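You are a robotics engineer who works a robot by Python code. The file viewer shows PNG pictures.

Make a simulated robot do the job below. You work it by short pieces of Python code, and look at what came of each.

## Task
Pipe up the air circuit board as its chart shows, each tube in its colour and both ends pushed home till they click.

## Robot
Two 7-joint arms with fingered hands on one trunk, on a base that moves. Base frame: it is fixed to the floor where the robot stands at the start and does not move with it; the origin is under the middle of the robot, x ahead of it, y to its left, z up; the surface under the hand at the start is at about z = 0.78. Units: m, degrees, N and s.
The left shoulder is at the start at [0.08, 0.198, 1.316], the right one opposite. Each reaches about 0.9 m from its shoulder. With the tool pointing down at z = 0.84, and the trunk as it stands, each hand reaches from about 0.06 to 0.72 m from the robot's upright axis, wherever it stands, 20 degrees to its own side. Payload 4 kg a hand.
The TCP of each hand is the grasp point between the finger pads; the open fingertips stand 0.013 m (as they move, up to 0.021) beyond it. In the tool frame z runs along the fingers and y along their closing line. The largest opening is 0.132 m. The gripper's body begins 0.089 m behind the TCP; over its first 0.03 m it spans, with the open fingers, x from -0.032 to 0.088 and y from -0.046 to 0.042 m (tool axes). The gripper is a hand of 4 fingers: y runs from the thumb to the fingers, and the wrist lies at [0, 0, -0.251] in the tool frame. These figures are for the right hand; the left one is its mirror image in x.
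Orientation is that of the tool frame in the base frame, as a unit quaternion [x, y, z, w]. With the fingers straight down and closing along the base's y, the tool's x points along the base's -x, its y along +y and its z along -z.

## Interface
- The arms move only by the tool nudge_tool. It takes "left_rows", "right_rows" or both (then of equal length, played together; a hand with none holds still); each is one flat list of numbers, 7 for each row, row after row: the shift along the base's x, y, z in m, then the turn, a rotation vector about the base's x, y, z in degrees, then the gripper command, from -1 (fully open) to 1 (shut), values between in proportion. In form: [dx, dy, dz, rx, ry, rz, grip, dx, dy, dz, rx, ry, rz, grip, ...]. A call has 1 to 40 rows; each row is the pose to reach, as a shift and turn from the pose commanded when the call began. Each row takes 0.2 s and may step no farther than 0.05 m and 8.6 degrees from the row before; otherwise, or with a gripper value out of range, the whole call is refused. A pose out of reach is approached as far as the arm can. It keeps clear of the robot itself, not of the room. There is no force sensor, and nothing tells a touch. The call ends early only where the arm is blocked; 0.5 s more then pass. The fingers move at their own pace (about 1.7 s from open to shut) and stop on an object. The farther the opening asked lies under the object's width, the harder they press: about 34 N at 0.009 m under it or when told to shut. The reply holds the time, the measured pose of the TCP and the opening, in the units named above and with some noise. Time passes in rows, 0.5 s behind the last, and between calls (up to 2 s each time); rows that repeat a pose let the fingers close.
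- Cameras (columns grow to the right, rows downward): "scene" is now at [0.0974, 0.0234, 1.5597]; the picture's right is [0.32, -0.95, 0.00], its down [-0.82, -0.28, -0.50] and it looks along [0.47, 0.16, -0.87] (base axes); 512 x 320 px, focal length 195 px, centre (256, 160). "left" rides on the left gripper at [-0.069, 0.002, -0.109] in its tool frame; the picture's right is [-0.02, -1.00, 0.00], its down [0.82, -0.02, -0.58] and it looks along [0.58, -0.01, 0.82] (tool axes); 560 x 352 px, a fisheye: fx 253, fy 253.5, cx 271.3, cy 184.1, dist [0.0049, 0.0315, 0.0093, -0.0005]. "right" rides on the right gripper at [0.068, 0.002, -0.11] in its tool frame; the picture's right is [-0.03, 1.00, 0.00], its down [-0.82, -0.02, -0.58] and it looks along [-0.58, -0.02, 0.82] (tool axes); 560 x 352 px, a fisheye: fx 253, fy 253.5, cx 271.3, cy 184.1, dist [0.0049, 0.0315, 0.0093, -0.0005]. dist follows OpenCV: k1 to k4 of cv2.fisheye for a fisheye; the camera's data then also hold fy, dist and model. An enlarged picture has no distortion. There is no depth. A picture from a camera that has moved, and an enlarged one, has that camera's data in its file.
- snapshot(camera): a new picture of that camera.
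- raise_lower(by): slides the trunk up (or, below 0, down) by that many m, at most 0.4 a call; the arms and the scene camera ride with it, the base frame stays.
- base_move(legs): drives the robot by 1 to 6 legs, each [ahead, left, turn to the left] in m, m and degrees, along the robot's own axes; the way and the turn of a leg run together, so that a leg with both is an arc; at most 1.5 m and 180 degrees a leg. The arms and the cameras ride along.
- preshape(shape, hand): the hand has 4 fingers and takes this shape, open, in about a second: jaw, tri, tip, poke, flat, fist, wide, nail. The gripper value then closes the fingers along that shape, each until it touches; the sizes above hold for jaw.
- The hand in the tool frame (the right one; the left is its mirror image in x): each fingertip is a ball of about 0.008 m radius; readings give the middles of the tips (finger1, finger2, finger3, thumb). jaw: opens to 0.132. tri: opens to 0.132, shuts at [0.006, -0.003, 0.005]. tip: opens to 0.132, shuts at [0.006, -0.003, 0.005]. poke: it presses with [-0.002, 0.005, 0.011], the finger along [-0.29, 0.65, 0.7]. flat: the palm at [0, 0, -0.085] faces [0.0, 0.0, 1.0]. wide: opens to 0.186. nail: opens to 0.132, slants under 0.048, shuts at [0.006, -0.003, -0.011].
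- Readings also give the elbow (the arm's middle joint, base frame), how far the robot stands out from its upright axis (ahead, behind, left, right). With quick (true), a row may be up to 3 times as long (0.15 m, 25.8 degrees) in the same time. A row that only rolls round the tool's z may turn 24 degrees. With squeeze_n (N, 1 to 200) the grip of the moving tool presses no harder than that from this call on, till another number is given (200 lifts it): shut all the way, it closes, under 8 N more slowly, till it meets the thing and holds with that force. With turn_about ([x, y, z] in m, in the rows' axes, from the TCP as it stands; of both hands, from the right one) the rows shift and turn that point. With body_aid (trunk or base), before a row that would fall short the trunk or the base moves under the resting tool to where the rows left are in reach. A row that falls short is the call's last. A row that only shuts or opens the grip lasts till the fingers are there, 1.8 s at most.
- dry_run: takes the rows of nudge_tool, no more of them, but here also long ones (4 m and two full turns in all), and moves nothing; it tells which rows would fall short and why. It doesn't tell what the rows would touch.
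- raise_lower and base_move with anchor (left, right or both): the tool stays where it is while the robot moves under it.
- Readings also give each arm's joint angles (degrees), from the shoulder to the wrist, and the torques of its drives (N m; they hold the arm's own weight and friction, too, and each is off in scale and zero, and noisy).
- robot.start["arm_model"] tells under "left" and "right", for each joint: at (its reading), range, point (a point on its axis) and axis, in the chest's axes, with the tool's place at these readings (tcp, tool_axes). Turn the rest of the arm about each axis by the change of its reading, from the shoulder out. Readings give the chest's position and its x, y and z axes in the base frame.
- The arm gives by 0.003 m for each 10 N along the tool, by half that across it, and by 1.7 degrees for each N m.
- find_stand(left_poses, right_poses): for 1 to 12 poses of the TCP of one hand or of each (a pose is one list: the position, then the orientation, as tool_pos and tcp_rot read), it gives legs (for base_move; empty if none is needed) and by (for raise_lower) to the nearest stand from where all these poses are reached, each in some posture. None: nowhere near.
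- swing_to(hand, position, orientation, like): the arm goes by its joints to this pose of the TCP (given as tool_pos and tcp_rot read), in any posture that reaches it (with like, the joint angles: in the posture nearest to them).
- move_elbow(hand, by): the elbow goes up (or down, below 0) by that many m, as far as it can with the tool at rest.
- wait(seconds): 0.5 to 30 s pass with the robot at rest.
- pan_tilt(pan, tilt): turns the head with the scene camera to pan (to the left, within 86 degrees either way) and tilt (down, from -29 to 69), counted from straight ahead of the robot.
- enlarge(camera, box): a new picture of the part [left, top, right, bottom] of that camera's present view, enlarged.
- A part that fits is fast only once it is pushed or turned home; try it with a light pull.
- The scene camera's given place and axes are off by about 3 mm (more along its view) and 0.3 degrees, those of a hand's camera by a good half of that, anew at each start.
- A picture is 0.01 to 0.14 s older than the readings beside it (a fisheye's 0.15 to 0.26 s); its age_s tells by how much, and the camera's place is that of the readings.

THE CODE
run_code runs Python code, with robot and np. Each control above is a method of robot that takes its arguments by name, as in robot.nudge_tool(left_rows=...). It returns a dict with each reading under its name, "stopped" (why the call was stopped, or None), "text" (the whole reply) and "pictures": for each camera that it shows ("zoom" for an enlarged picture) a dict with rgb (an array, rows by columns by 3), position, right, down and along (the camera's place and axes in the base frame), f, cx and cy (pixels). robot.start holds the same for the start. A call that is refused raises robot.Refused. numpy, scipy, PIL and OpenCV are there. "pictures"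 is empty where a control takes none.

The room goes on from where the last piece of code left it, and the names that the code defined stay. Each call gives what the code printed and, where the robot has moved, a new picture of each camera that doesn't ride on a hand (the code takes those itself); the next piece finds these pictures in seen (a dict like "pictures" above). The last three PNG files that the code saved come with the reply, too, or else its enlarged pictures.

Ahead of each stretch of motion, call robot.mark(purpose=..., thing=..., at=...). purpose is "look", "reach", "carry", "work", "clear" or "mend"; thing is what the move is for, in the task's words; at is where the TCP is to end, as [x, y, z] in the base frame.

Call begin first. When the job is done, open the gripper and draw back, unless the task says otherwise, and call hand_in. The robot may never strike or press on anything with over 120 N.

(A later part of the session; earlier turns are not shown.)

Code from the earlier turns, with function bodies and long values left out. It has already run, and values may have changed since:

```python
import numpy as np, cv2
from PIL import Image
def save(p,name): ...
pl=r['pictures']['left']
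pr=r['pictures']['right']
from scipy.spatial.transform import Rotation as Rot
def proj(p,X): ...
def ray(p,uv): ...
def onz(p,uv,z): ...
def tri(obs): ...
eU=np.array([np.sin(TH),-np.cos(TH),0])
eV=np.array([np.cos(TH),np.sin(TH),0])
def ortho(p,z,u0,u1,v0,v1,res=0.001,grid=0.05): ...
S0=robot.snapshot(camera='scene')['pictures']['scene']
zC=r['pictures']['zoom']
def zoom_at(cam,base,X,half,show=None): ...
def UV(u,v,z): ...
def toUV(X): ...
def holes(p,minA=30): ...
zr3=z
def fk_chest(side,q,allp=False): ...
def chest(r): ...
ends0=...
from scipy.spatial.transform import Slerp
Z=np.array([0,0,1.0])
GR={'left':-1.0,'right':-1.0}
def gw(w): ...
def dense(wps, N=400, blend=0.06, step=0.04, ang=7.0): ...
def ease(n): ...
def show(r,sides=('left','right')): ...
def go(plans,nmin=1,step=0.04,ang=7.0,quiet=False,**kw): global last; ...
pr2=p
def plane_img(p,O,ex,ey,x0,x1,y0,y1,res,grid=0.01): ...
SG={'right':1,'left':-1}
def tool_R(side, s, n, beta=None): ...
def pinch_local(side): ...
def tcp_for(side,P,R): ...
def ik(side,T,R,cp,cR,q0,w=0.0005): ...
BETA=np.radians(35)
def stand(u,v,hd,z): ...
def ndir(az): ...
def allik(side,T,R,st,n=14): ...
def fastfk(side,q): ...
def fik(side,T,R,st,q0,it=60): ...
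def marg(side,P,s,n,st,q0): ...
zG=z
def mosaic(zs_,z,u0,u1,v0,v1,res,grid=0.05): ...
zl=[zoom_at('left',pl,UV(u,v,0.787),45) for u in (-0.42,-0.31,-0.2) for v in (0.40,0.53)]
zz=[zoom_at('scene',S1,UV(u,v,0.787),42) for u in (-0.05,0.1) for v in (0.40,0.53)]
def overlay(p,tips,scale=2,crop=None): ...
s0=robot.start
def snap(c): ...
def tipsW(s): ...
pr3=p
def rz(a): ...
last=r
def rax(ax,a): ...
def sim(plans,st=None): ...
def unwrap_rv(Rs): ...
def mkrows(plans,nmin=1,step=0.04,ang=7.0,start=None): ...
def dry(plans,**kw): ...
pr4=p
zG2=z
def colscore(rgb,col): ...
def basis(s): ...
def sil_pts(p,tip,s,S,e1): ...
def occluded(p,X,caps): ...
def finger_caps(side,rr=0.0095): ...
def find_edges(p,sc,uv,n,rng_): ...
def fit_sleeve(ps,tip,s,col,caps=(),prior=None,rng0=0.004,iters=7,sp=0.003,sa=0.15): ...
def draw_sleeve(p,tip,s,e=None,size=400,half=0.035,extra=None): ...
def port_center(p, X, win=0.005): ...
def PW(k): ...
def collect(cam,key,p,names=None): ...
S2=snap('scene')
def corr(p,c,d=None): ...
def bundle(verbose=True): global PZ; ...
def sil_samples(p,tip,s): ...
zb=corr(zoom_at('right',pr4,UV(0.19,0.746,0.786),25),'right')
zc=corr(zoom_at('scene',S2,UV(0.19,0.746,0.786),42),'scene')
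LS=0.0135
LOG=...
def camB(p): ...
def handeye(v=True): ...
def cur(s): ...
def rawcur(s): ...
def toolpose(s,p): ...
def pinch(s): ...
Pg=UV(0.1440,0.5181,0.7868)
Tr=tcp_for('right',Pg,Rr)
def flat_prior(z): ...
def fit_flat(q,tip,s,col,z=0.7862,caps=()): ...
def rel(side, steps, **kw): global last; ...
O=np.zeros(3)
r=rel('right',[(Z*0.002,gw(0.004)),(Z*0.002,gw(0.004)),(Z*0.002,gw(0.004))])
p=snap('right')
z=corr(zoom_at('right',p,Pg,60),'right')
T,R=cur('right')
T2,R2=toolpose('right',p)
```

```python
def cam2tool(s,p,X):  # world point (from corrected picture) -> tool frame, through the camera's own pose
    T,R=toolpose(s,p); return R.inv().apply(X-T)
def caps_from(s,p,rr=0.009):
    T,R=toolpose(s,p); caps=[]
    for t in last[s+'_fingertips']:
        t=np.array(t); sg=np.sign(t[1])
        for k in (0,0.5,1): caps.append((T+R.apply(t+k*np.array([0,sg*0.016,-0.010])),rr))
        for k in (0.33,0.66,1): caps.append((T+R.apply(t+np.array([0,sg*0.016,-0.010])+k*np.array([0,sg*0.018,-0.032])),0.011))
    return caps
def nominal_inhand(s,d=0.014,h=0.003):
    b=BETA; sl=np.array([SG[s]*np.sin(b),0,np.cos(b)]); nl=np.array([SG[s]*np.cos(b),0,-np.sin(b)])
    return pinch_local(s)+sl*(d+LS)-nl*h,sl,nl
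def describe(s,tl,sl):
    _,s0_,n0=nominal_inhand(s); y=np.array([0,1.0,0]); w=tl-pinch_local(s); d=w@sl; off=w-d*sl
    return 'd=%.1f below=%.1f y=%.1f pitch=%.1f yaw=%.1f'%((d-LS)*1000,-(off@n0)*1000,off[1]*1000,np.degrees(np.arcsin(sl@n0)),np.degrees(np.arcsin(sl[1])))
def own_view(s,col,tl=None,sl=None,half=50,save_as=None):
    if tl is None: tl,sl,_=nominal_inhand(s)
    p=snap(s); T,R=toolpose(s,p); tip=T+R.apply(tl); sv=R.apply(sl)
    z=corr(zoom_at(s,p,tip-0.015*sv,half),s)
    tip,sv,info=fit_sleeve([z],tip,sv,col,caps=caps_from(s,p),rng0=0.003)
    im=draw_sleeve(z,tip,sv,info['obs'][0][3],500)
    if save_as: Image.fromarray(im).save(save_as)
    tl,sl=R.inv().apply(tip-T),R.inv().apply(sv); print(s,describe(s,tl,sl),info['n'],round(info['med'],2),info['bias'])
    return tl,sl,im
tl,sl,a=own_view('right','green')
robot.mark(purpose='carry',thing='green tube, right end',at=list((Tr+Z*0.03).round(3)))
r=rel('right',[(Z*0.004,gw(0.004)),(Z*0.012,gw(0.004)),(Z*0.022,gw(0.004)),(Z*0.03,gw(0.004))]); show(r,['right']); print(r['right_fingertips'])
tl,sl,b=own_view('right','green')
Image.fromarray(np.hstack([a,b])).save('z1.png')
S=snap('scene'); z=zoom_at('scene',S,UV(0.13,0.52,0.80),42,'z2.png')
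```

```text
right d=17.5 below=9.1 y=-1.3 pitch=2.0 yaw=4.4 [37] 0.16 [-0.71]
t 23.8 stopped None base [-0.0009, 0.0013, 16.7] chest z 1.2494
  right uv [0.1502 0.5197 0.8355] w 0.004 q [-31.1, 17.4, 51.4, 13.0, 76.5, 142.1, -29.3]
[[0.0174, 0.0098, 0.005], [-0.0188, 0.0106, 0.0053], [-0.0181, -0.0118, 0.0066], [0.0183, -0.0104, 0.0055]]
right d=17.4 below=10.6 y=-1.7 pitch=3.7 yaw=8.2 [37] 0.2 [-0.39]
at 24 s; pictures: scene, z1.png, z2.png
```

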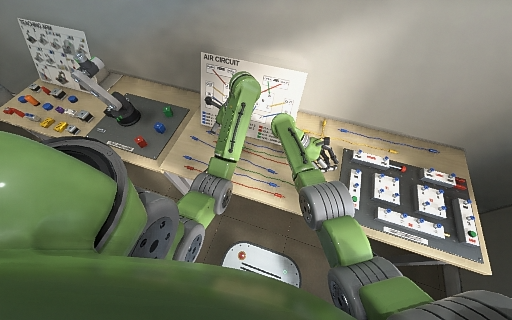

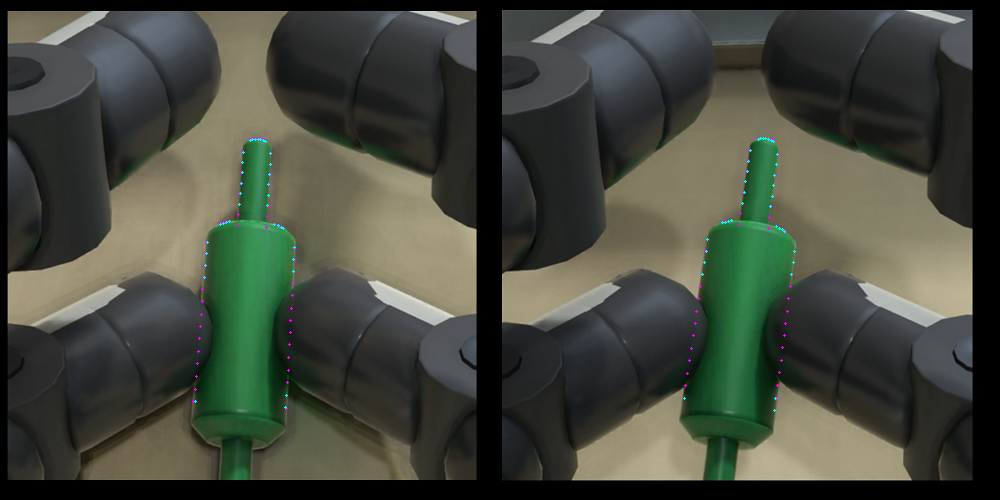

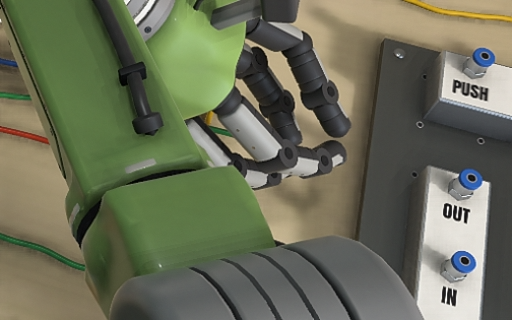

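```python
COL={'B':'blue','G':'green','R':'red','Y':'yellow'}
def sleeve_centroid(q,name,z=0.785,c=None,ret=False):
    c=ends0[name] if c is None else c; res=0.0002; hw=0.032
    uv=proj(q,UV(*c,z)); H,W=q['rgb'].shape[:2]
    if not(15<uv[0]<W-15 and 15<uv[1]<H-15): return None
    im=ortho(q,z,c[0]-hw,c[0]+hw,c[1]-hw,c[1]+hw,res,0); sc=cv2.GaussianBlur(colscore(im,COL[name[0]]),(0,0),1.5)
    hi=np.percentile(sc,96); lo=np.percentile(sc,40); m=(sc>(hi+lo)/2).astype(np.uint8)
    m=cv2.morphologyEx(m,cv2.MORPH_CLOSE,cv2.getStructuringElement(cv2.MORPH_ELLIPSE,(9,9)))
    m=cv2.morphologyEx(m,cv2.MORPH_OPEN,cv2.getStructuringElement(cv2.MORPH_ELLIPSE,(45,45)))
    n,lab,st,ce=cv2.connectedComponentsWithStats(m)
    if n<2: return None
    i=1+np.argmax(st[1:,4]); A=st[i,4]*res*res*1e6
    if not 240<A<750 or hi-lo<0.12: return None
    return proj(q,UV(c[0]-hw+ce[i][0]*res,c[1]+hw-ce[i][1]*res,z)),A
views=[('ra',corr(pr,'right')),('rb',corr(pr2,'right')),('rc',corr(pr3,'right')),('rd',corr(pr4,'right')),('l',pl),('s0',corr(S0,'scene')),('s2',corr(S2,'scene'))]+[('s1z',corr(a,'scene')) for a in zz]+[('lz',a) for a in zl]+[('raz',corr(zC,'right')),('rdz',zb),('s2z',zc),('rdz',corr(zG2,'right')),('rbz',corr(zG,'right'))]
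for nm in ('G1R','R1R','B1R','B4L','Y2L','Y1F','G2R','B2R'):
    obs=[];tags=[]
    for tg,q in views:
        o=sleeve_centroid(q,nm)
        if o is not None: obs.append((q,o[0])); tags.append(tg)
    if len(obs)>1:
        X,res=tri(obs)
        while len(obs)>3 and res.max()>0.0025:
            i=np.argmax(res); obs.pop(i); tags.pop(i); X,res=tri(obs)
        print(nm,toUV(X).round(4),dict(zip(tags,(res*1000).round(1).tolist())))
```

```text
G1R [0.1475 0.5178 0.7837] {'ra': 0.3, 'rb': 1.2, 'rc': 0.6, 'rd': 0.3, 'l': 0.1, 's1z': 0.7, 'rdz': 0.4, 'rbz': 0.4}
R1R [0.0519 0.4983 0.7812] {'rb': 1.4, 'rc': 0.2, 'l': 0.9, 's0': 2.5, 's1z': 0.4}
B1R [-0.0026  0.5533  0.7829] {'ra': 0.9, 'rb': 1.0, 'rc': 0.4, 'l': 0.5, 's0': 2.0, 's1z': 0.3}
B4L [0.201  0.7458 0.7844] {'ra': 0.8, 'rb': 1.2, 'rc': 0.5, 'rd': 0.5, 'rdz': 0.4, 's2z': 1.2}
Y2L [0.0335 0.6943 0.783 ] {'ra': 1.7, 's0': 1.2, 's2': 2.4, 'raz': 1.0, 's2z': 1.5}
Y1F [0.1089 0.7631 0.7836] {'ra': 1.1, 'rc': 0.3, 'rd': 0.3, 'raz': 0.2, 's2z': 1.2}
G2R [0.142  0.4183 0.7833] {'l': 0.1, 's0': 1.6, 's1z': 0.8}
B2R [-0.0643  0.4504  0.7835] {'l': 0.1, 's0': 1.4, 's2': 1.5, 's1z': 0.7}
at 24 s; pictures: none, as the robot has not moved
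```

```python
def tube_v(q,u,v,col,z,du=0.01,hw=0.012):
    im=ortho(q,z,u-du,u+du,v-hw,v+hw,0.0002,0); sc=colscore(im,col).mean(1); sc=np.maximum(sc-(sc.max()+np.median(sc))/2,0)
    return v+hw-0.0002*(sc@np.arange(len(sc)))/sc.sum()
for nm,u,v,col in (('B4',0.27,0.743,'blue'),('B4',0.31,0.743,'blue'),('Y2',0.17,0.69,'yellow'),('Y2',0.22,0.69,'yellow')):
    out=[]
    for zz_ in (0.776,0.779,0.782,0.785):
        out.append([round(1000*(tube_v(q,u,v,col,zz_)-v),1) for q in (corr(pr,'right'),corr(pr3,'right'),corr(pr4,'right'),corr(S2,'scene'))])
    print(nm,u,out)
# fingertips of the open hand, through the camera's own pose
T,R=toolpose('right',pr); q=corr(zC,'right'); Image.fromarray(overlay(q,[T+R.apply(t) for t in s0['right_fingertips']],2)).save('z1.png')
q=corr(zr3,'right'); Image.fromarray(overlay(q,[T+R.apply(t) for t in s0['right_fingertips']],2)).save('z2.png')
```

```text
B4 0.27 [[np.float64(6.5), np.float64(9.2), np.float64(10.0), np.float64(9.6)], [np.float64(4.3), np.float64(5.3), np.float64(6.4), np.float64(8.8)], [np.float64(2.1), np.float64(1.2), np.float64(2.3), np.float64(7.1)], [np.float64(-0.1), np.float64(-2.9), np.float64(-1.8), np.float64(4.3)]]
B4 0.31 [[np.float64(2.3), np.float64(4.8), np.float64(6.1), np.float64(8.4)], [np.float64(0.2), np.float64(0.9), np.float64(2.1), np.float64(6.0)], [np.float64(-1.9), np.float64(-3.0), np.float64(-1.7), np.float64(3.2)], [np.float64(-4.0), np.float64(-6.6), np.float64(-5.2), np.float64(0.5)]]
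Y2 0.17 [[np.float64(3.9), np.float64(5.8), np.float64(6.5), np.float64(7.4)], [np.float64(2.4), np.float64(2.9), np.float64(3.8), np.float64(5.0)], [np.float64(0.8), np.float64(-0.0), np.float64(1.1), np.float64(2.6)], [np.float64(-0.8), np.float64(-2.9), np.float64(-1.6), np.float64(0.3)]]
Y2 0.22 [[np.float64(4.7), np.float64(7.1), np.float64(7.8), np.float64(8.8)], [np.float64(3.0), np.float64(3.6), np.float64(4.5), np.float64(6.8)], [np.float64(1.2), np.float64(0.1), np.float64(1.1), np.float64(4.0)], [np.float64(-0.6), np.float64(-3.3), np.float64(-2.2), np.float64(1.1)]]
at 24 s; pictures: z1.png, z2.png
```

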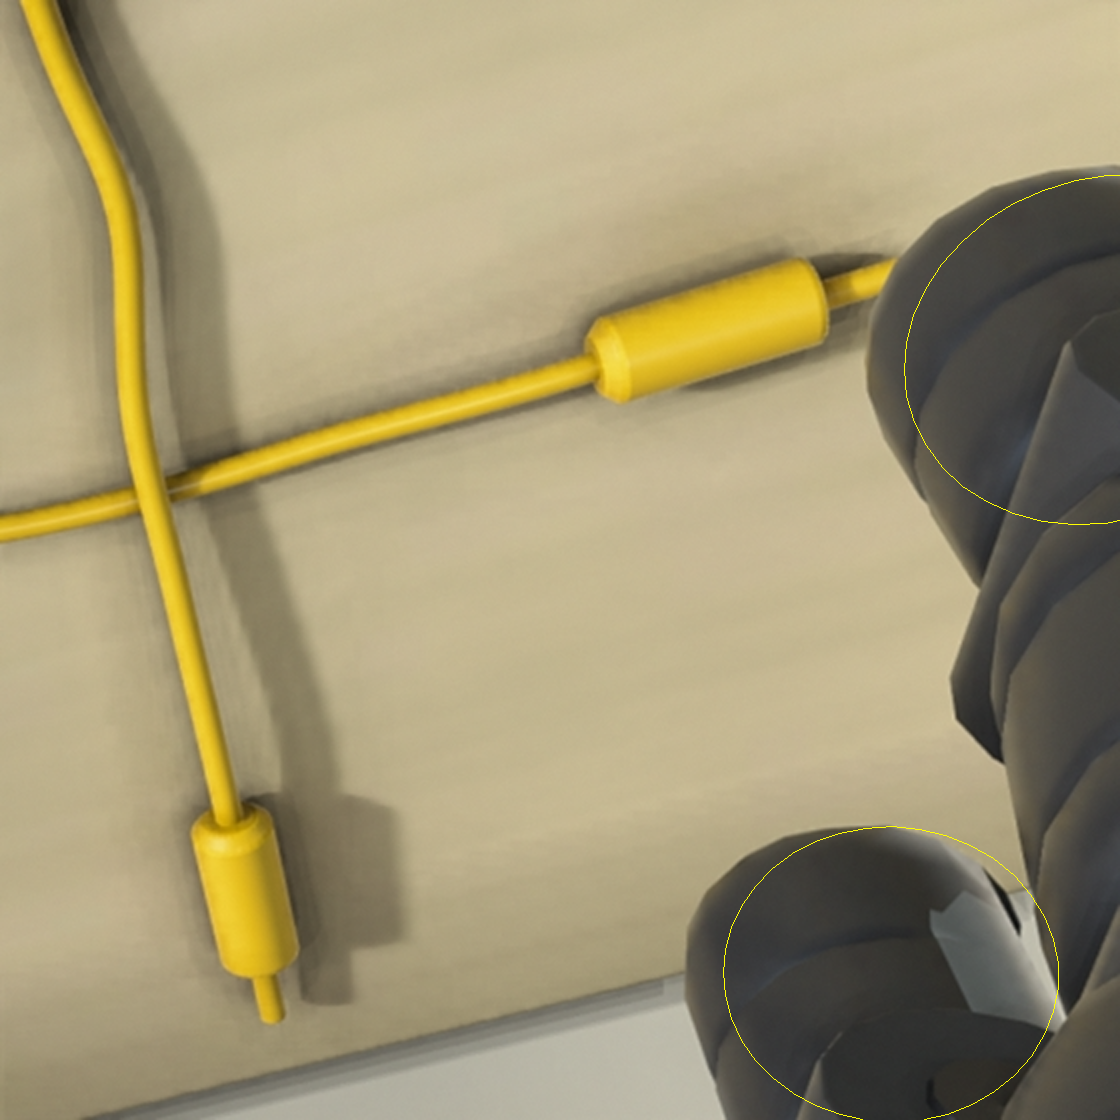

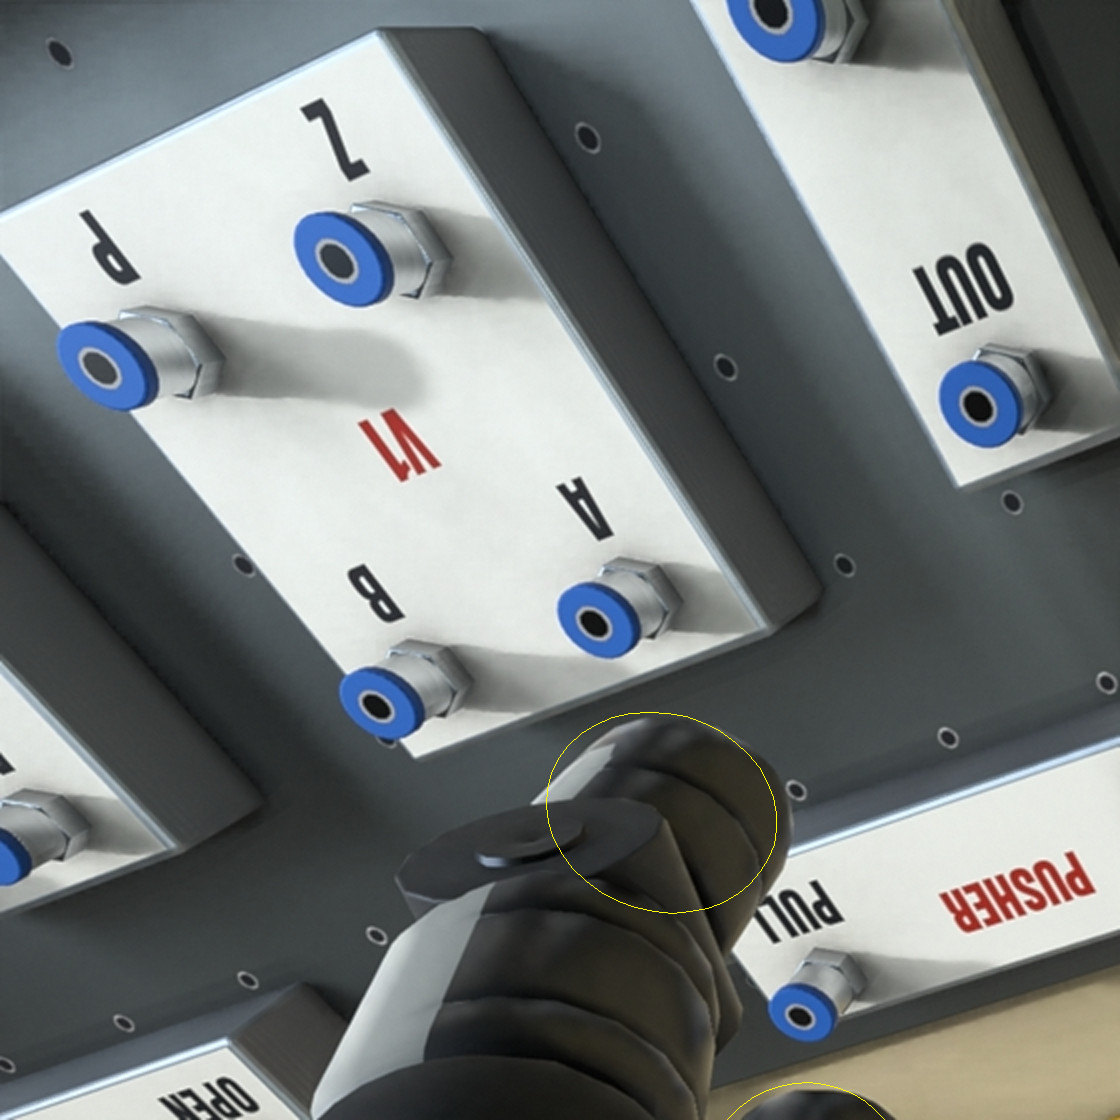

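```python
r=rel('right',[(O,1.0)],squeeze_n=20); show(r,['right']); print(r['right_fingertips']); 
tl,sl,c=own_view('right','green',tl,sl)
Image.fromarray(np.hstack([b,c])).save('z1.png'); print(r['text'][-300:])
```

```text
t 24.7 stopped None base [-0.0009, 0.0013, 16.7] chest z 1.2494
  right uv [0.1502 0.5197 0.8355] w 0.0022 q [-31.1, 17.5, 51.3, 12.9, 76.5, 142.1, -29.2]
[[0.0183, 0.0059, 0.0035], [-0.0188, 0.0106, 0.0053], [-0.0179, -0.0095, 0.0048], [0.0178, -0.0045, 0.0045]]
right d=17.0 below=10.4 y=-0.1 pitch=3.9 yaw=3.0 [28] 0.12 [-0.42]
 -150.0]
trunk travel left (down, up): [-0.661, 0.179]
robot x, y, heading: [-0.0009, 0.0013, 16.7]
stands out: [0.583, 0.275, 0.346, 0.29]
chest position: [0.0023, 0.0013, 1.2494]
chest axes: [[0.9566, 0.2915, -0.0026], [-0.2915, 0.9566, -0.0007], [0.0023, 0.0015, 1.0]]
head pan, tilt: [18.5, 60.0]
at 25 s; pictures: scene, z1.png
```

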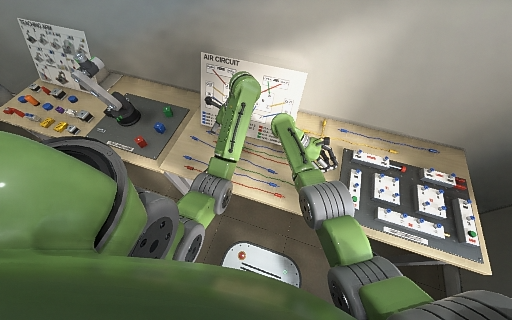

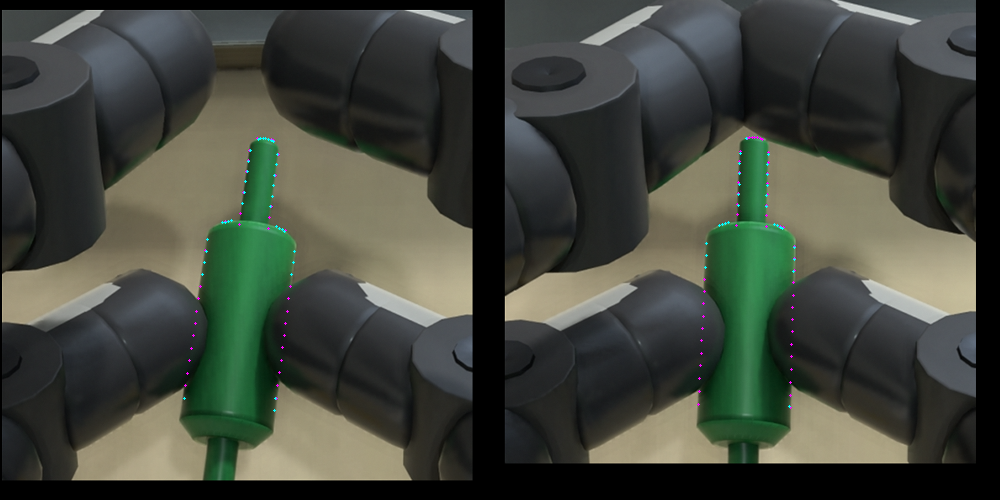

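```python
def half_R(side,s,el=55,lean=20):
    s=s/np.linalg.norm(s); a=np.radians(el); s2=np.cos(a)*s-np.sin(a)*Z; n2=np.sin(a)*s+np.cos(a)*Z
    return rax(eU,lean)*tool_R(side,s2,n2)
Rh=half_R('right',eU); Th=tcp_for('right',UV(0.27,0.535,0.895),Rh)
T,R=cur('right'); Rm=Slerp([0,1],Rot.concatenate([R,Rh]))(0.45)
plan={'right':[(tcp_for('right',UV(0.185,0.526,0.87),Rm),Rm,1.0),(Th,Rh,1.0)]}
if dry(plan,ang=6):
    robot.mark(purpose='carry',thing='green tube, right end',at=list(Th.round(3)))
    r=go(plan,ang=6)
    tl,sl,c=own_view('right','green',tl,sl,save_as='z1.png')
    S=snap('scene'); z=zoom_at('scene',S,UV(0.12,0.53,0.83),90,'z2.png')
    z=zoom_at('scene',S,pinch('right'),42,'z3.png'); zsr=corr(z,'scene')
```

```text
12 rows: every row is in reach
t 27.8 stopped None base [-0.0009, 0.0013, 16.7] chest z 1.2486
  right uv [0.2901 0.5342 0.903 ] w 0.0012 q [12.1, -21.9, 77.3, 62.7, 142.5, 122.2, -54.3]
right d=17.0 below=10.4 y=-0.1 pitch=3.9 yaw=3.0 [0] 0.0 [0.]
at 28 s; pictures: scene, z1.png, z2.png, z3.png
```

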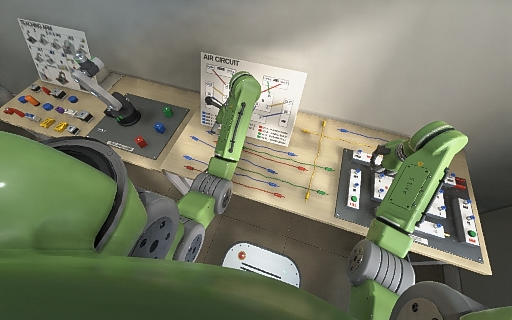

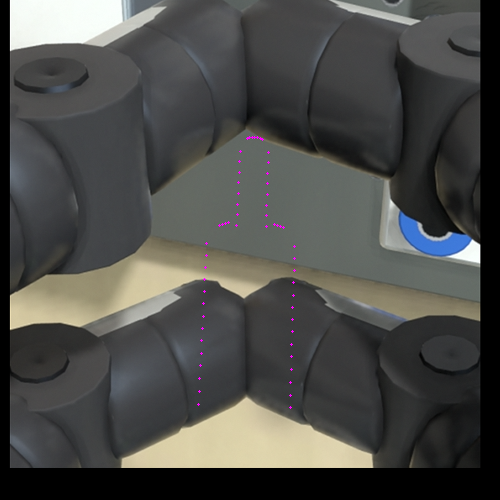

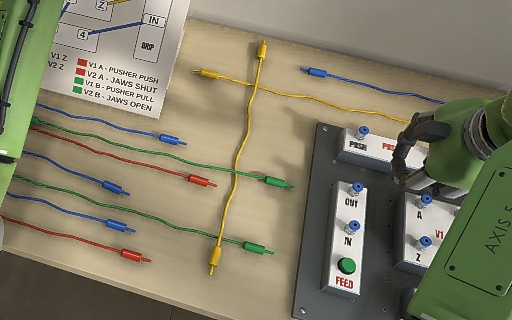

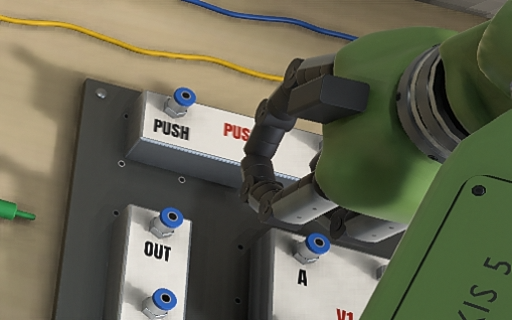

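```python
Image.fromarray(cv2.resize(zb['rgb'].astype(np.uint8),None,fx=2,fy=2,interpolation=cv2.INTER_CUBIC)).save('z1.png')
pl3=snap('left'); Image.fromarray(cv2.resize(pl3['rgb'].astype(np.uint8),None,fx=2,fy=2,interpolation=cv2.INTER_CUBIC)).save('z2.png')
pr5=snap('right'); Image.fromarray(overlay(pr5,tipsW('right'))).save('z3.png'); print(last['right_fingertips'])
```

```text
[[0.0183, 0.0059, 0.0035], [-0.0184, 0.0047, 0.0026], [-0.0179, -0.0058, 0.0034], [0.0178, -0.0045, 0.0045]]
at 28 s; pictures: z1.png, z2.png, z3.png
```

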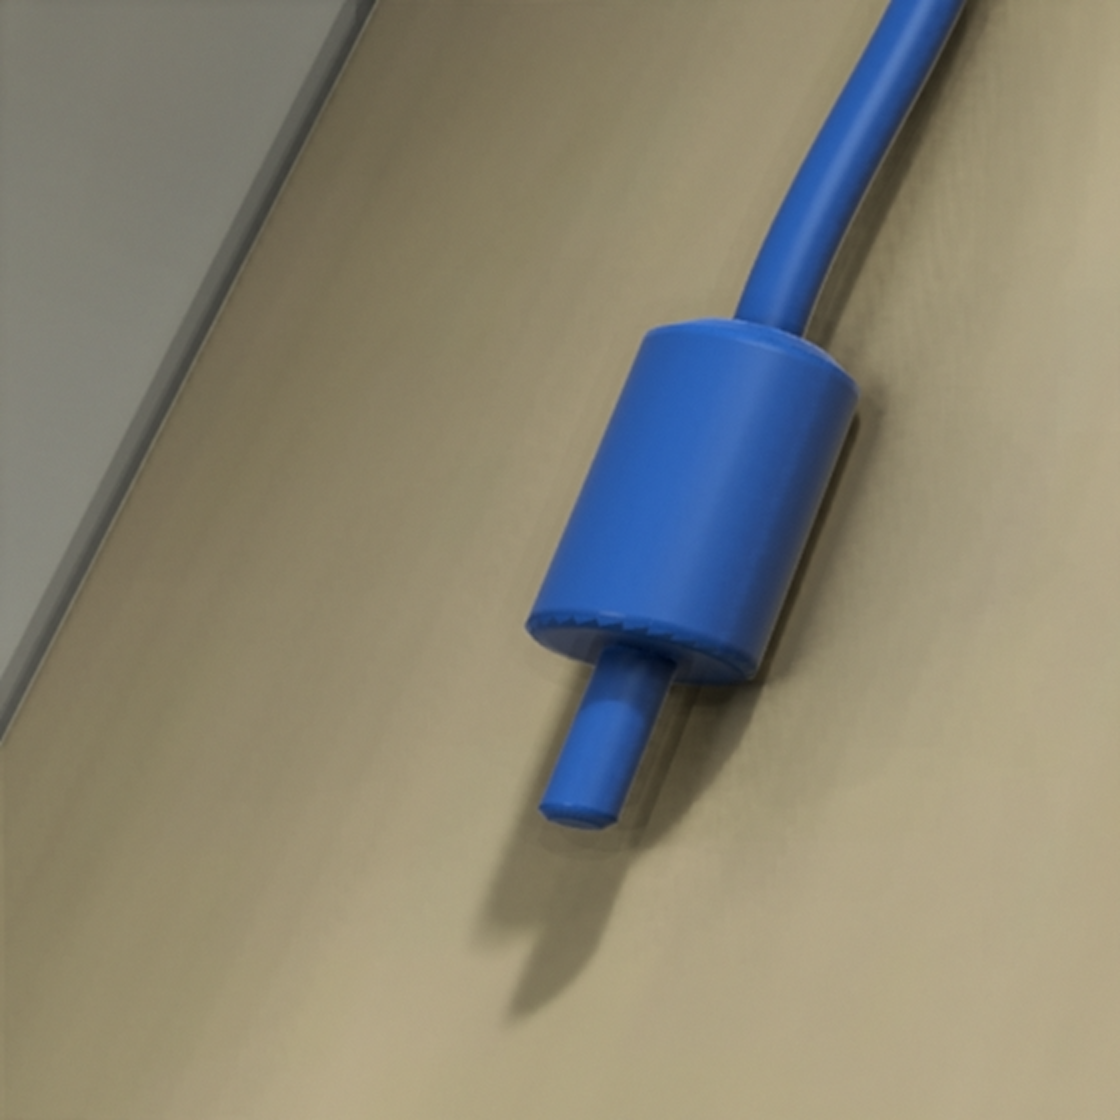

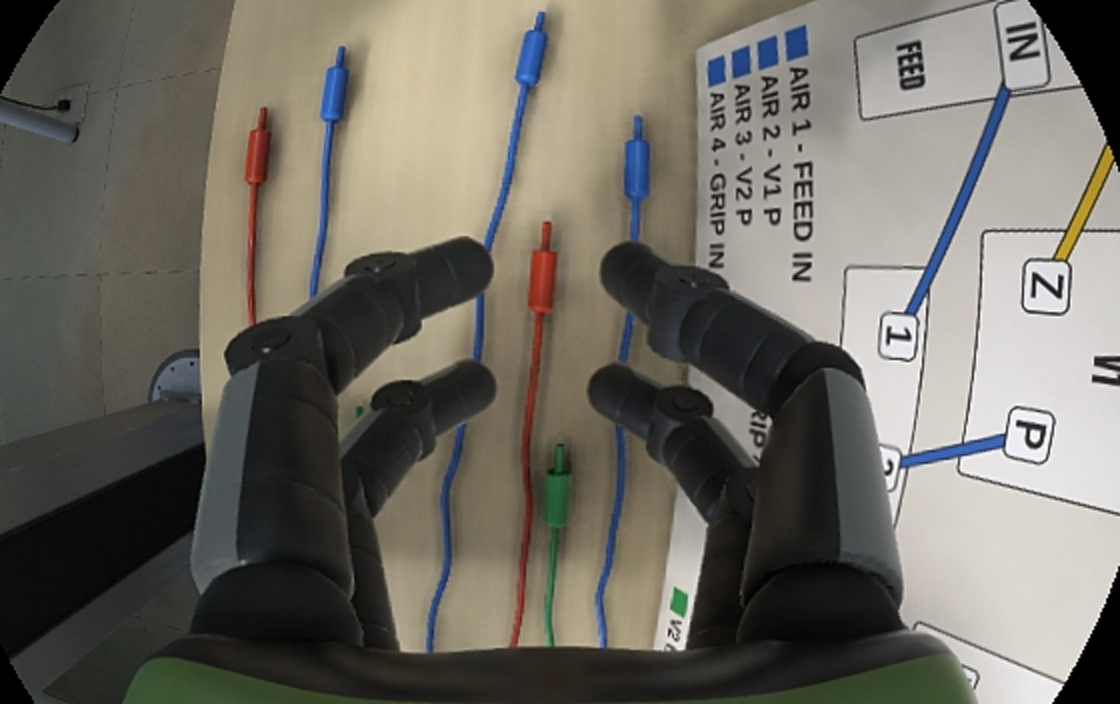

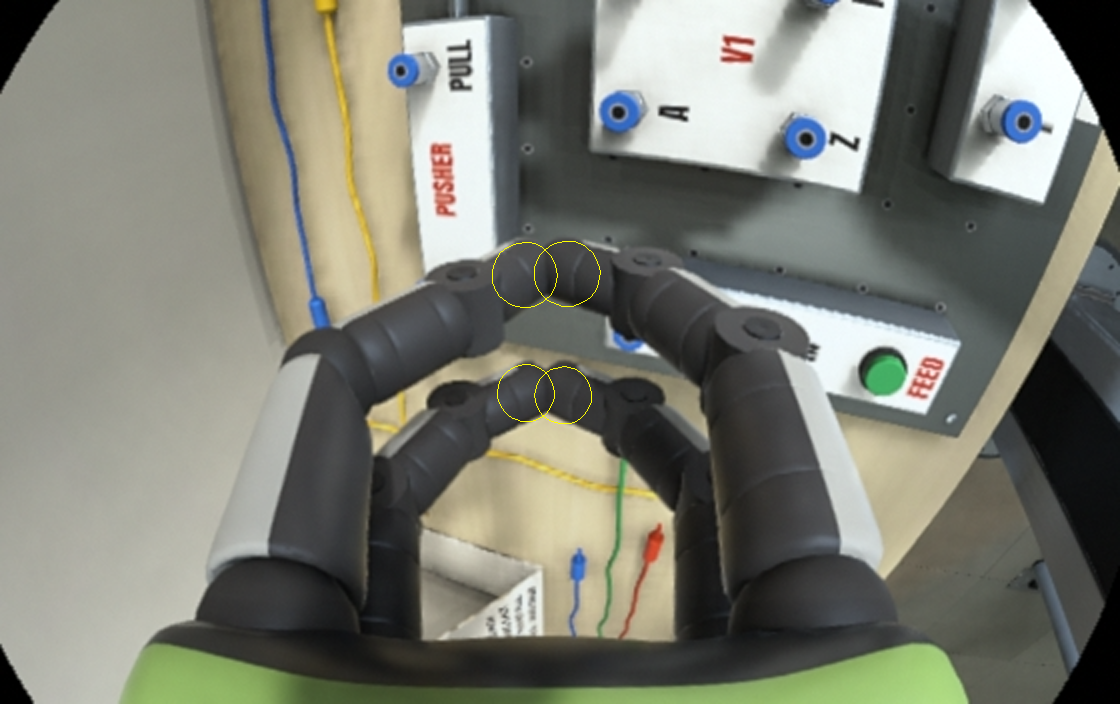

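```python
LOG['right'].append((*rawcur('right'),pr5))
for k in ('V1A','V1Z','PULL','AIR1'):
    z=zoom_at('right',pr5,PW(k),35); print(k,collect('right','e',z,[k]))
bundle(); handeye()
Rv=tool_R('right',ndir(-2),Z,np.radians(70))
robot.mark(purpose='mend',thing='green tube, right end',at=list(UV(0.145,0.52,0.80).round(3)))
r=robot.preshape(shape='nail',hand='right'); last=r; GR['right']=-1.0; show(r,['right']); print(r['right_fingertips'])
p=snap('right'); Image.fromarray(overlay(corr(p,'right'),tipsW('right'))).save('z1.png')
```

```text
V1A ['V1A']
V1Z ['V1Z']
PULL ['PULL']
AIR1 []
scene [ 0.83  1.49 -0.67] [-0.116 -0.108 -0.061]
left [-0. -0. -0.] [0. 0. 0.]
right [-0.62 -1.5  -0.51] [-0.16  -0.026 -0.18 ]
PZ 0.8321581016696367 rms px 0.11464728619323684
{('right', 'a'): [-0.2, 0.0, -0.2], ('right', 'b'): [0.7, -0.0, 0.3], ('right', 'd'): [-0.3, -0.1, 0.3], ('right', 'e'): [0.0, 0.0, -0.5], ('scene', 's0'): [-0.0, -0.1, -0.0], ('scene', 's1'): [0.1, -0.0, 0.0], ('scene', 's2'): [-0.0, 0.1, 0.0]}
right [ 6.880e-02  2.400e-03 -1.098e-01 -6.000e-04 -1.000e-04 -1.300e-03] res mm 0.51 rot dev 0.13
left [-0.0685  0.0028 -0.1093  0.0007 -0.0015  0.0004] res mm 0.3 rot dev 0.1
t 28.7 stopped None base [-0.0009, 0.0013, 16.7] chest z 1.2486
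  right uv [0.2902 0.5339 0.9026] w 0.1248 q [12.3, -22.2, 77.1, 63.3, 143.1, 121.6, -54.1]
[[0.0177, 0.0697, 0.0069], [-0.0179, 0.0706, 0.0065], [-0.0184, -0.0709, 0.0069], [0.0177, -0.0723, 0.0062]]
at 29 s; pictures: scene, z1.png
```

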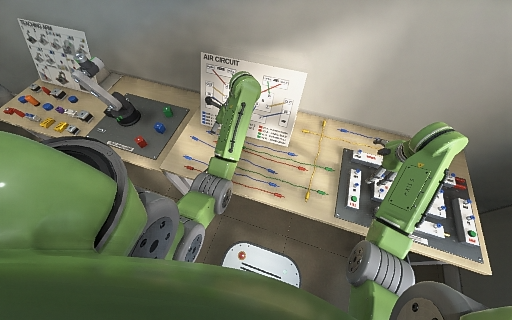

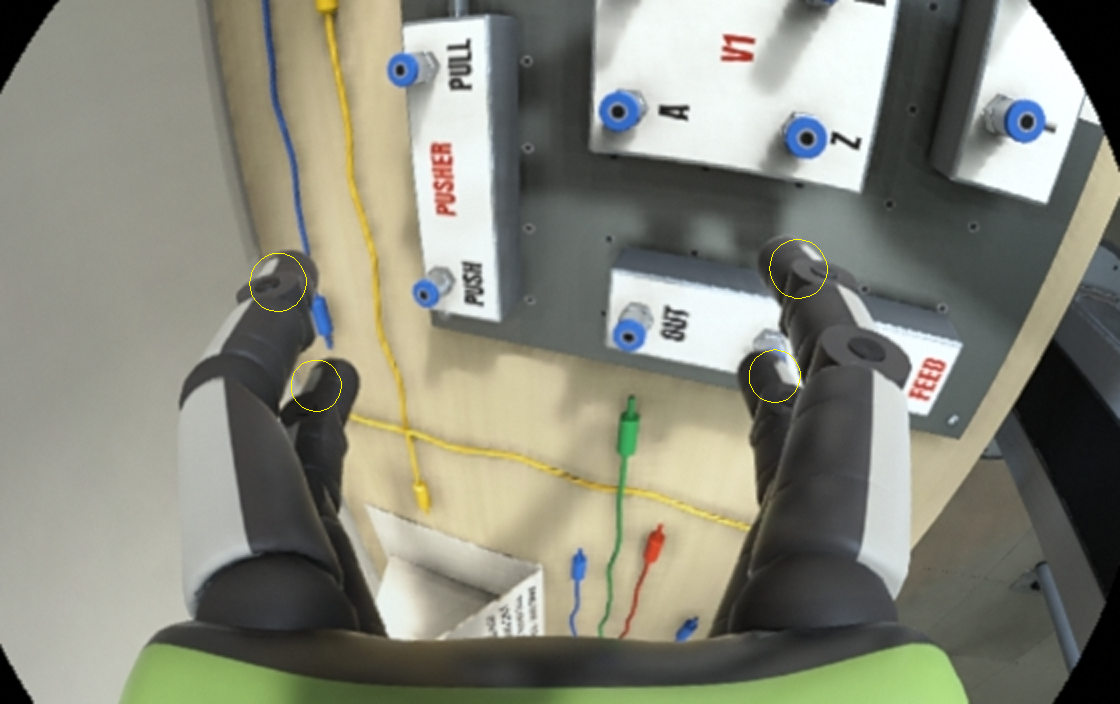

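```python
z=corr(zoom_at('right',p,UV(0.15,0.517,0.785),30),'right')
tipG,sG,info=fit_flat(z,UV(0.174,0.515,0.785),ndir(-3),'green',0.785); print(toUV(tipG).round(4),toUV(sG).round(3),info['n'],info['med'])
Rv=tool_R('right',sG,Z,np.radians(65))
plan={'right':[(UV(0.145,0.518,0.85),Rv,gw(0.022))]}
if dry(plan):
    r=go(plan,nmin=11,squeeze_n=200); print(r['right_fingertips'])
    p=snap('right'); Image.fromarray(overlay(corr(p,'right'),tipsW('right'))).save('z1.png')
    z=zoom_at('right',p,cur('right')[0],80,'z2.png')
    S=snap('scene'); z=zoom_at('scene',S,cur('right')[0],42,'z3.png')
```

```text
[0.174 0.515 0.785] [ 0.999 -0.052  0.   ] [0] 0.0
7 rows: every row is in reach
t 31.5 stopped None base [-0.0009, 0.0013, 16.7] chest z 1.2492
  right uv [0.1453 0.5177 0.8502] w 0.0241 q [-21.1, -0.5, 70.8, 30.4, 101.3, 140.8, -38.0]
[[0.0176, 0.0165, -0.0113], [-0.0182, 0.0173, -0.0119], [-0.0181, -0.017, -0.0133], [0.0187, -0.02, -0.0128]]
at 31 s; pictures: scene, z1.png, z2.png, z3.png
```

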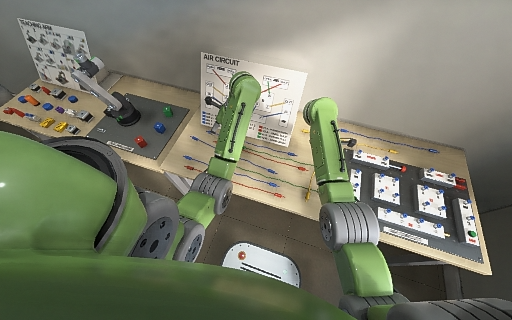

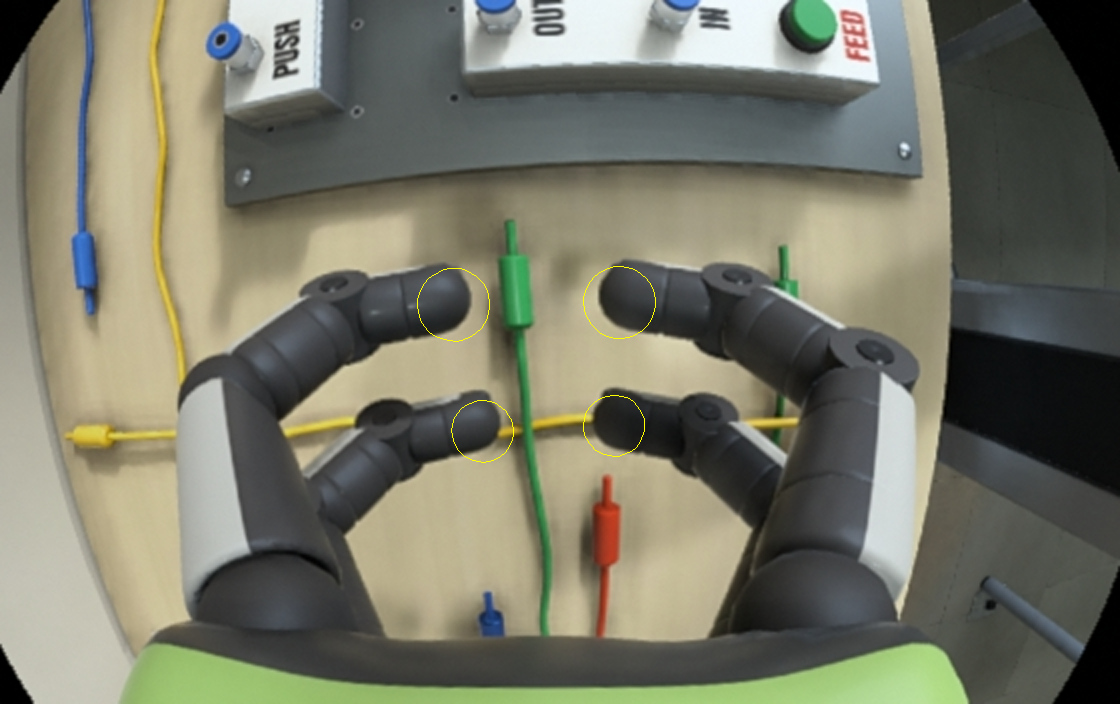

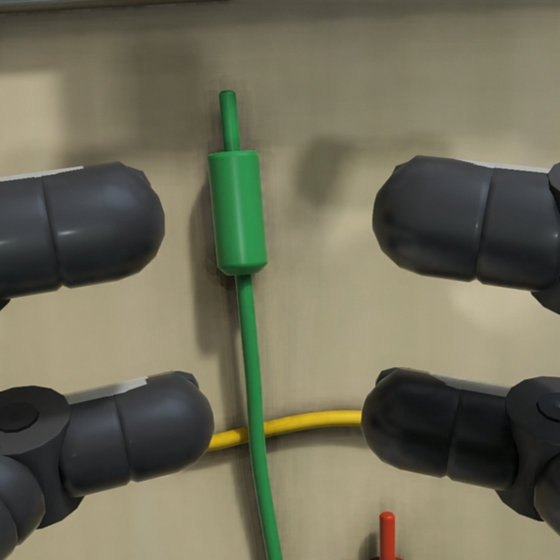

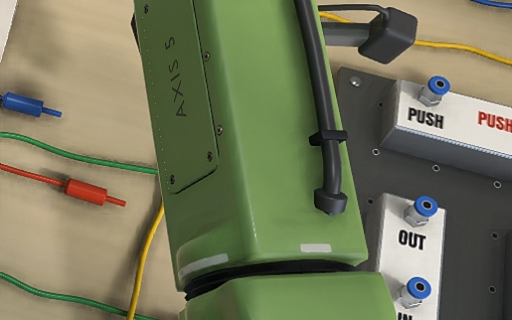

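```python
ZS=0.7855
def locate(q,c,col,sdir,z=None,hw=0.035,caps=(),show=None):
    z=ZS if z is None else z; res=0.0002; c=toUV(c)[:2] if len(c)==3 else c
    im=ortho(q,z,c[0]-hw,c[0]+hw,c[1]-hw,c[1]+hw,res,0); sc=cv2.GaussianBlur(colscore(im,col),(0,0),1.5)
    hi=np.percentile(sc,97); lo=np.percentile(sc,40); m=(sc>max((hi+lo)/2,0.12)).astype(np.uint8)
    m=cv2.morphologyEx(m,cv2.MORPH_OPEN,cv2.getStructuringElement(cv2.MORPH_ELLIPSE,(41,41)))
    n,lab,st,ce=cv2.connectedComponentsWithStats(m); assert n>1,'no sleeve'
    i=1+np.argmax(st[1:,4]); yy,xx=np.nonzero(lab==i); w,V=np.linalg.eigh(np.cov(xx,-yy)); s=V[0,1]*eU+V[1,1]*eV
    if s@sdir<0: s=-s
    C=UV(c[0]-hw+ce[i][0]*res,c[1]+hw-ce[i][1]*res,z)
    tip,s,info=fit_sleeve([q],C+s*(LS+0.0135),s,col,caps=caps,rng0=0.0025,prior=lambda t,s: np.repeat(np.array([((t-0.028*s)[2]-z)/0.0002,s[2]/0.004]),40))
    print('sleeve tip',toUV(tip).round(4),'az %.1f'%np.degrees(np.arctan2(s@eV,s@eU)),info['n'],round(info['med'],2),'area',round(st[i,4]*0.04))
    if show: Image.fromarray(draw_sleeve(q,tip,s,info['obs'][0][3],500)).save(show)
    return tip,s
z=corr(zoom_at('right',p,UV(0.152,0.527,0.785),45),'right')
tipG,sG=locate(z,(0.152,0.527),'green',eU)
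PLZ={'right':-0.012,'left':0.005}
def pinch_local(side): return np.array([-0.018*SG[side],0,PLZ[side]])
BETA=np.radians(45)
Pg=tipG-sG*(LS+0.015); Pg[2]=0.7895; Rr=tool_R('right',sG,Z); Tr=tcp_for('right',Pg,Rr)
plan={'right':[(Tr+Z*0.022,Rr,gw(.022)),(Tr,Rr,gw(.022))]}
if dry(plan):
    r=go(plan,nmin=7,step=0.02)
    print('pinch',toUV(pinch('right')).round(4),'err',toUV(cur('right')[0]-Tr).round(4),r['right_fingertips'],r['right_joint torques'])
    p=snap('right'); z=corr(zoom_at('right',p,Pg,60),'right'); save(z,'z1.png'); zN0=z
```

```text
sleeve tip [0.1842 0.5276 0.7855] az 0.1 [57] 0.01 area 312
6 rows: every row is in reach
t 33.5 stopped None base [-0.0009, 0.0013, 16.7] chest z 1.2492
  right uv [0.1756 0.5284 0.7959] w 0.021 q [-25.6, 9.8, 51.5, 24.1, 91.3, 129.8, -26.2]
pinch [0.1552 0.5275 0.7898] err [-0.0013  0.0002  0.0008] [[0.0181, 0.019, -0.0108], [-0.0178, 0.0193, -0.0113], [-0.0176, -0.0188, -0.0109], [0.0181, -0.0184, -0.0113]] [0.96, 13.85, 12.33, 6.33, -0.71, -0.41, -0.19]
at 34 s; pictures: scene, z1.png
```

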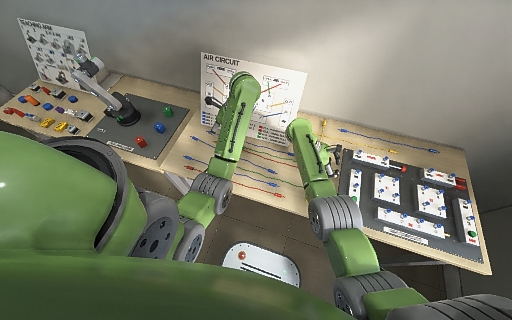

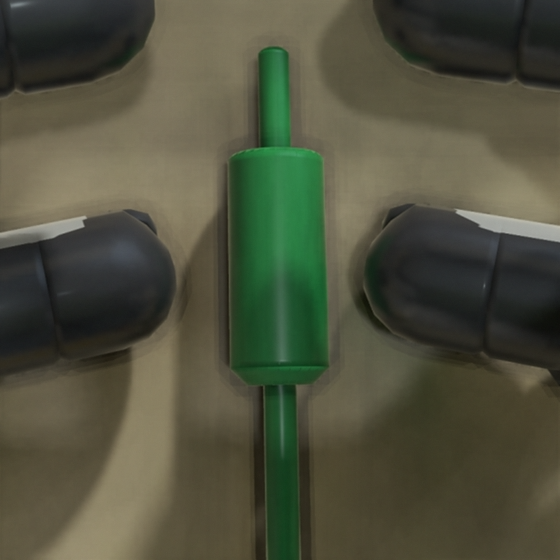

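```python
z0=cur('right')[0].copy()
r=rel('right',[(-Z*0.002+eU*0.0005,gw(0.022))]); print('moved',toUV(cur('right')[0]-z0).round(4),'pinch',toUV(pinch('right')).round(4),r['right_joint torques'],r['right_fingertips'])
p=snap('right'); z=corr(zoom_at('right',p,Pg,60),'right'); save(z,'z1.png'); zN1=z
```

```text
moved [ 0.0012  0.0005 -0.0025] pinch [0.1565 0.528  0.7873] [0.55, 13.08, 12.23, 5.5, -0.57, -0.3, -0.24] [[0.0181, 0.019, -0.0108], [-0.0178, 0.0193, -0.0113], [-0.0176, -0.0188, -0.0109], [0.0181, -0.0184, -0.0113]]
at 34 s; pictures: scene, z1.png
```

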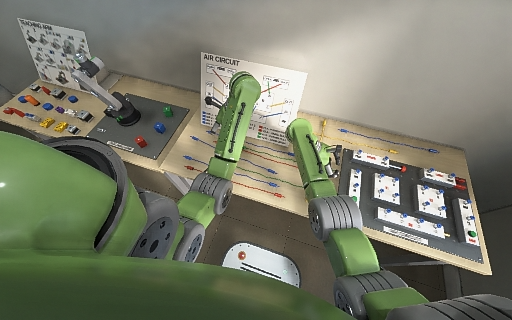

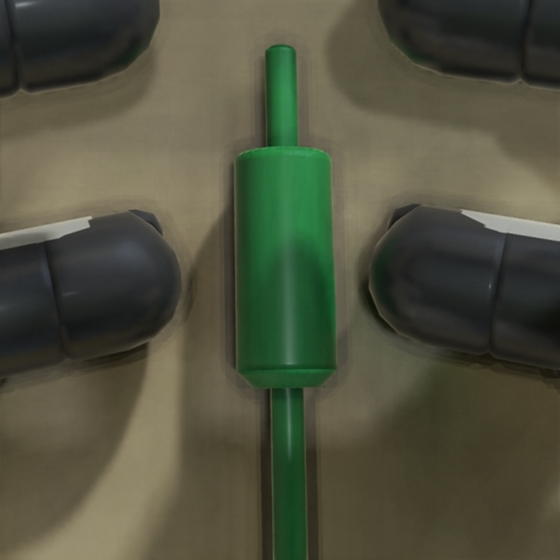

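```python
z0=cur('right')[0].copy()
r=rel('right',[(-Z*0.002,gw(0.022))]); print('moved',toUV(cur('right')[0]-z0).round(4),'pinch',toUV(pinch('right')).round(4),r['right_joint torques'],r['right_fingertips'])
p=snap('right'); z=corr(zoom_at('right',p,Pg,60),'right'); save(z,'z1.png'); zN2=z
```

```text
moved [-0.0003  0.0004  0.0002] pinch [0.1562 0.5285 0.7876] [1.99, 12.08, 9.9, 4.51, -0.16, -0.38, -0.1] [[0.0181, 0.019, -0.0108], [-0.0178, 0.0193, -0.0113], [-0.0176, -0.0188, -0.0109], [0.0181, -0.0184, -0.0113]]
at 35 s; pictures: scene, z1.png
```

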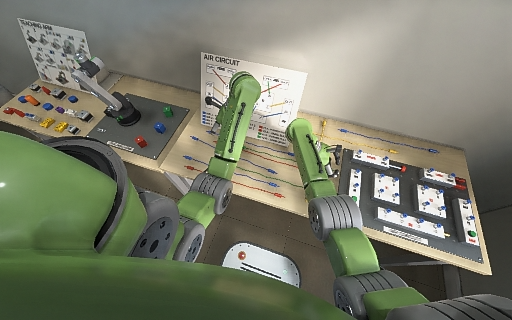

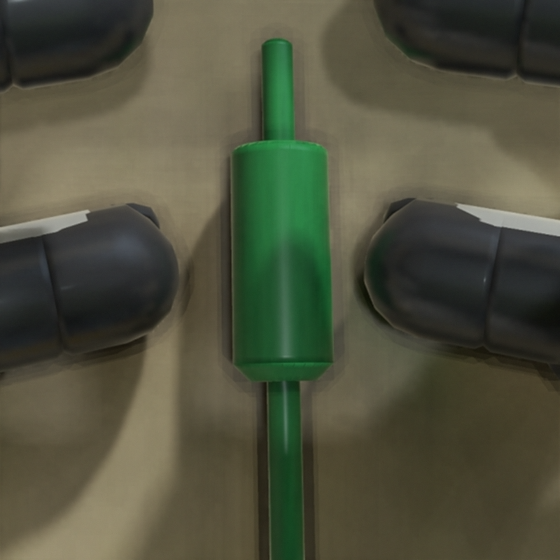

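```python
r=rel('right',[(Z*0.0016,gw(0.022)),(Z*0.0016,1.0)],squeeze_n=5); show(r,['right']); print('pinch',toUV(pinch('right')).round(4),r['right_joint torques'],r['right_fingertips'])
p=snap('right'); z=corr(zoom_at('right',p,Pg,60),'right'); save(z,'z1.png'); zN3=z
```

```text
t 36.5 stopped None base [-0.0009, 0.0013, 16.7] chest z 1.2484
  right uv [0.1772 0.5291 0.7932] w 0.0027 q [-25.5, 10.1, 50.9, 24.2, 91.7, 129.3, -25.8]
pinch [0.1565 0.5285 0.7876] [-0.01, 12.92, 11.55, 6.3, -0.46, -0.27, -0.18] [[0.0183, 0.0046, -0.011], [-0.0178, 0.0117, -0.0115], [-0.0175, -0.0118, -0.0118], [0.0171, -0.0082, -0.0109]]
at 36 s; pictures: scene, z1.png
```

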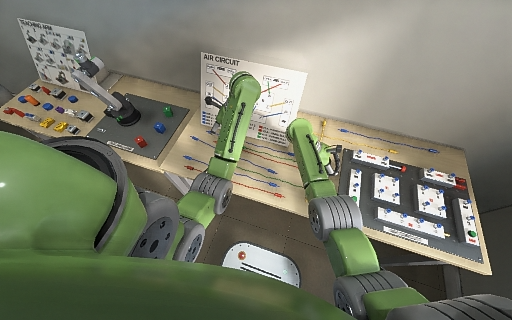

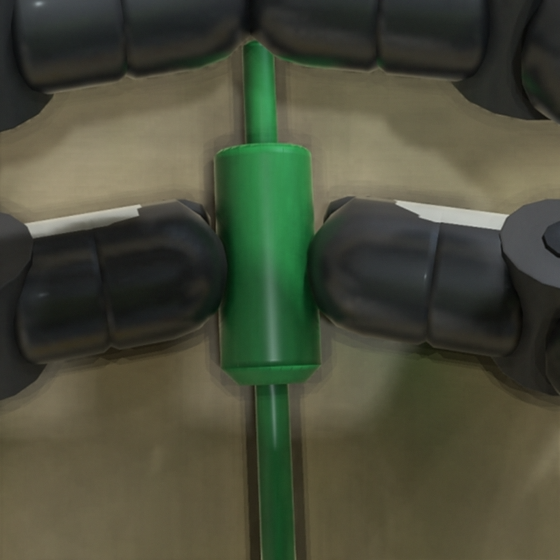

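```python
def own_view(s,col,tl=None,sl=None,half=50,save_as=None):
    if tl is None: tl,sl,_=nominal_inhand(s)
    p=snap(s); T,R=toolpose(s,p); tip=T+R.apply(tl); sv=R.apply(sl)
    z=corr(zoom_at(s,p,tip-0.015*sv,half),s)
    tip,sv,info=fit_sleeve([z],tip,sv,col,caps=caps_from(s,p,0.0085),rng0=0.003)
    im=draw_sleeve(z,tip,sv,info['obs'][0][3],500)
    if save_as: Image.fromarray(im).save(save_as)
    tl,sl=R.inv().apply(tip-T),R.inv().apply(sv); print(s,describe(s,tl,sl),info['n'],round(info['med'],2),info['bias'])
    return tl,sl,im
tl,sl,a=own_view('right','green')
robot.mark(purpose='carry',thing='green tube, right end',at=list((Tr+Z*0.024).round(3)))
r=rel('right',[(Z*0.004,1.0),(Z*0.012,1.0),(Z*0.02,1.0)]); show(r,['right']); print(r['right_fingertips'])
tl,sl,b=own_view('right','green',tl,sl)
Image.fromarray(np.hstack([a,b])).save('z1.png')
```

```text
right d=17.3 below=8.0 y=0.7 pitch=-2.7 yaw=-1.6 [30] 0.22 [-0.09]
t 38.3 stopped None base [-0.0009, 0.0013, 16.7] chest z 1.2484
  right uv [0.1763 0.5307 0.8146] w 0.0018 q [-25.5, 8.8, 55.1, 23.6, 89.3, 132.2, -29.3]
[[0.0185, 0.0043, -0.0112], [-0.0178, 0.0117, -0.0115], [-0.0178, -0.0111, -0.0113], [0.0171, -0.0082, -0.0109]]
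right d=16.8 below=7.5 y=0.8 pitch=-0.7 yaw=-0.9 [31] 0.13 [-0.14]
at 38 s; pictures: scene, z1.png
```

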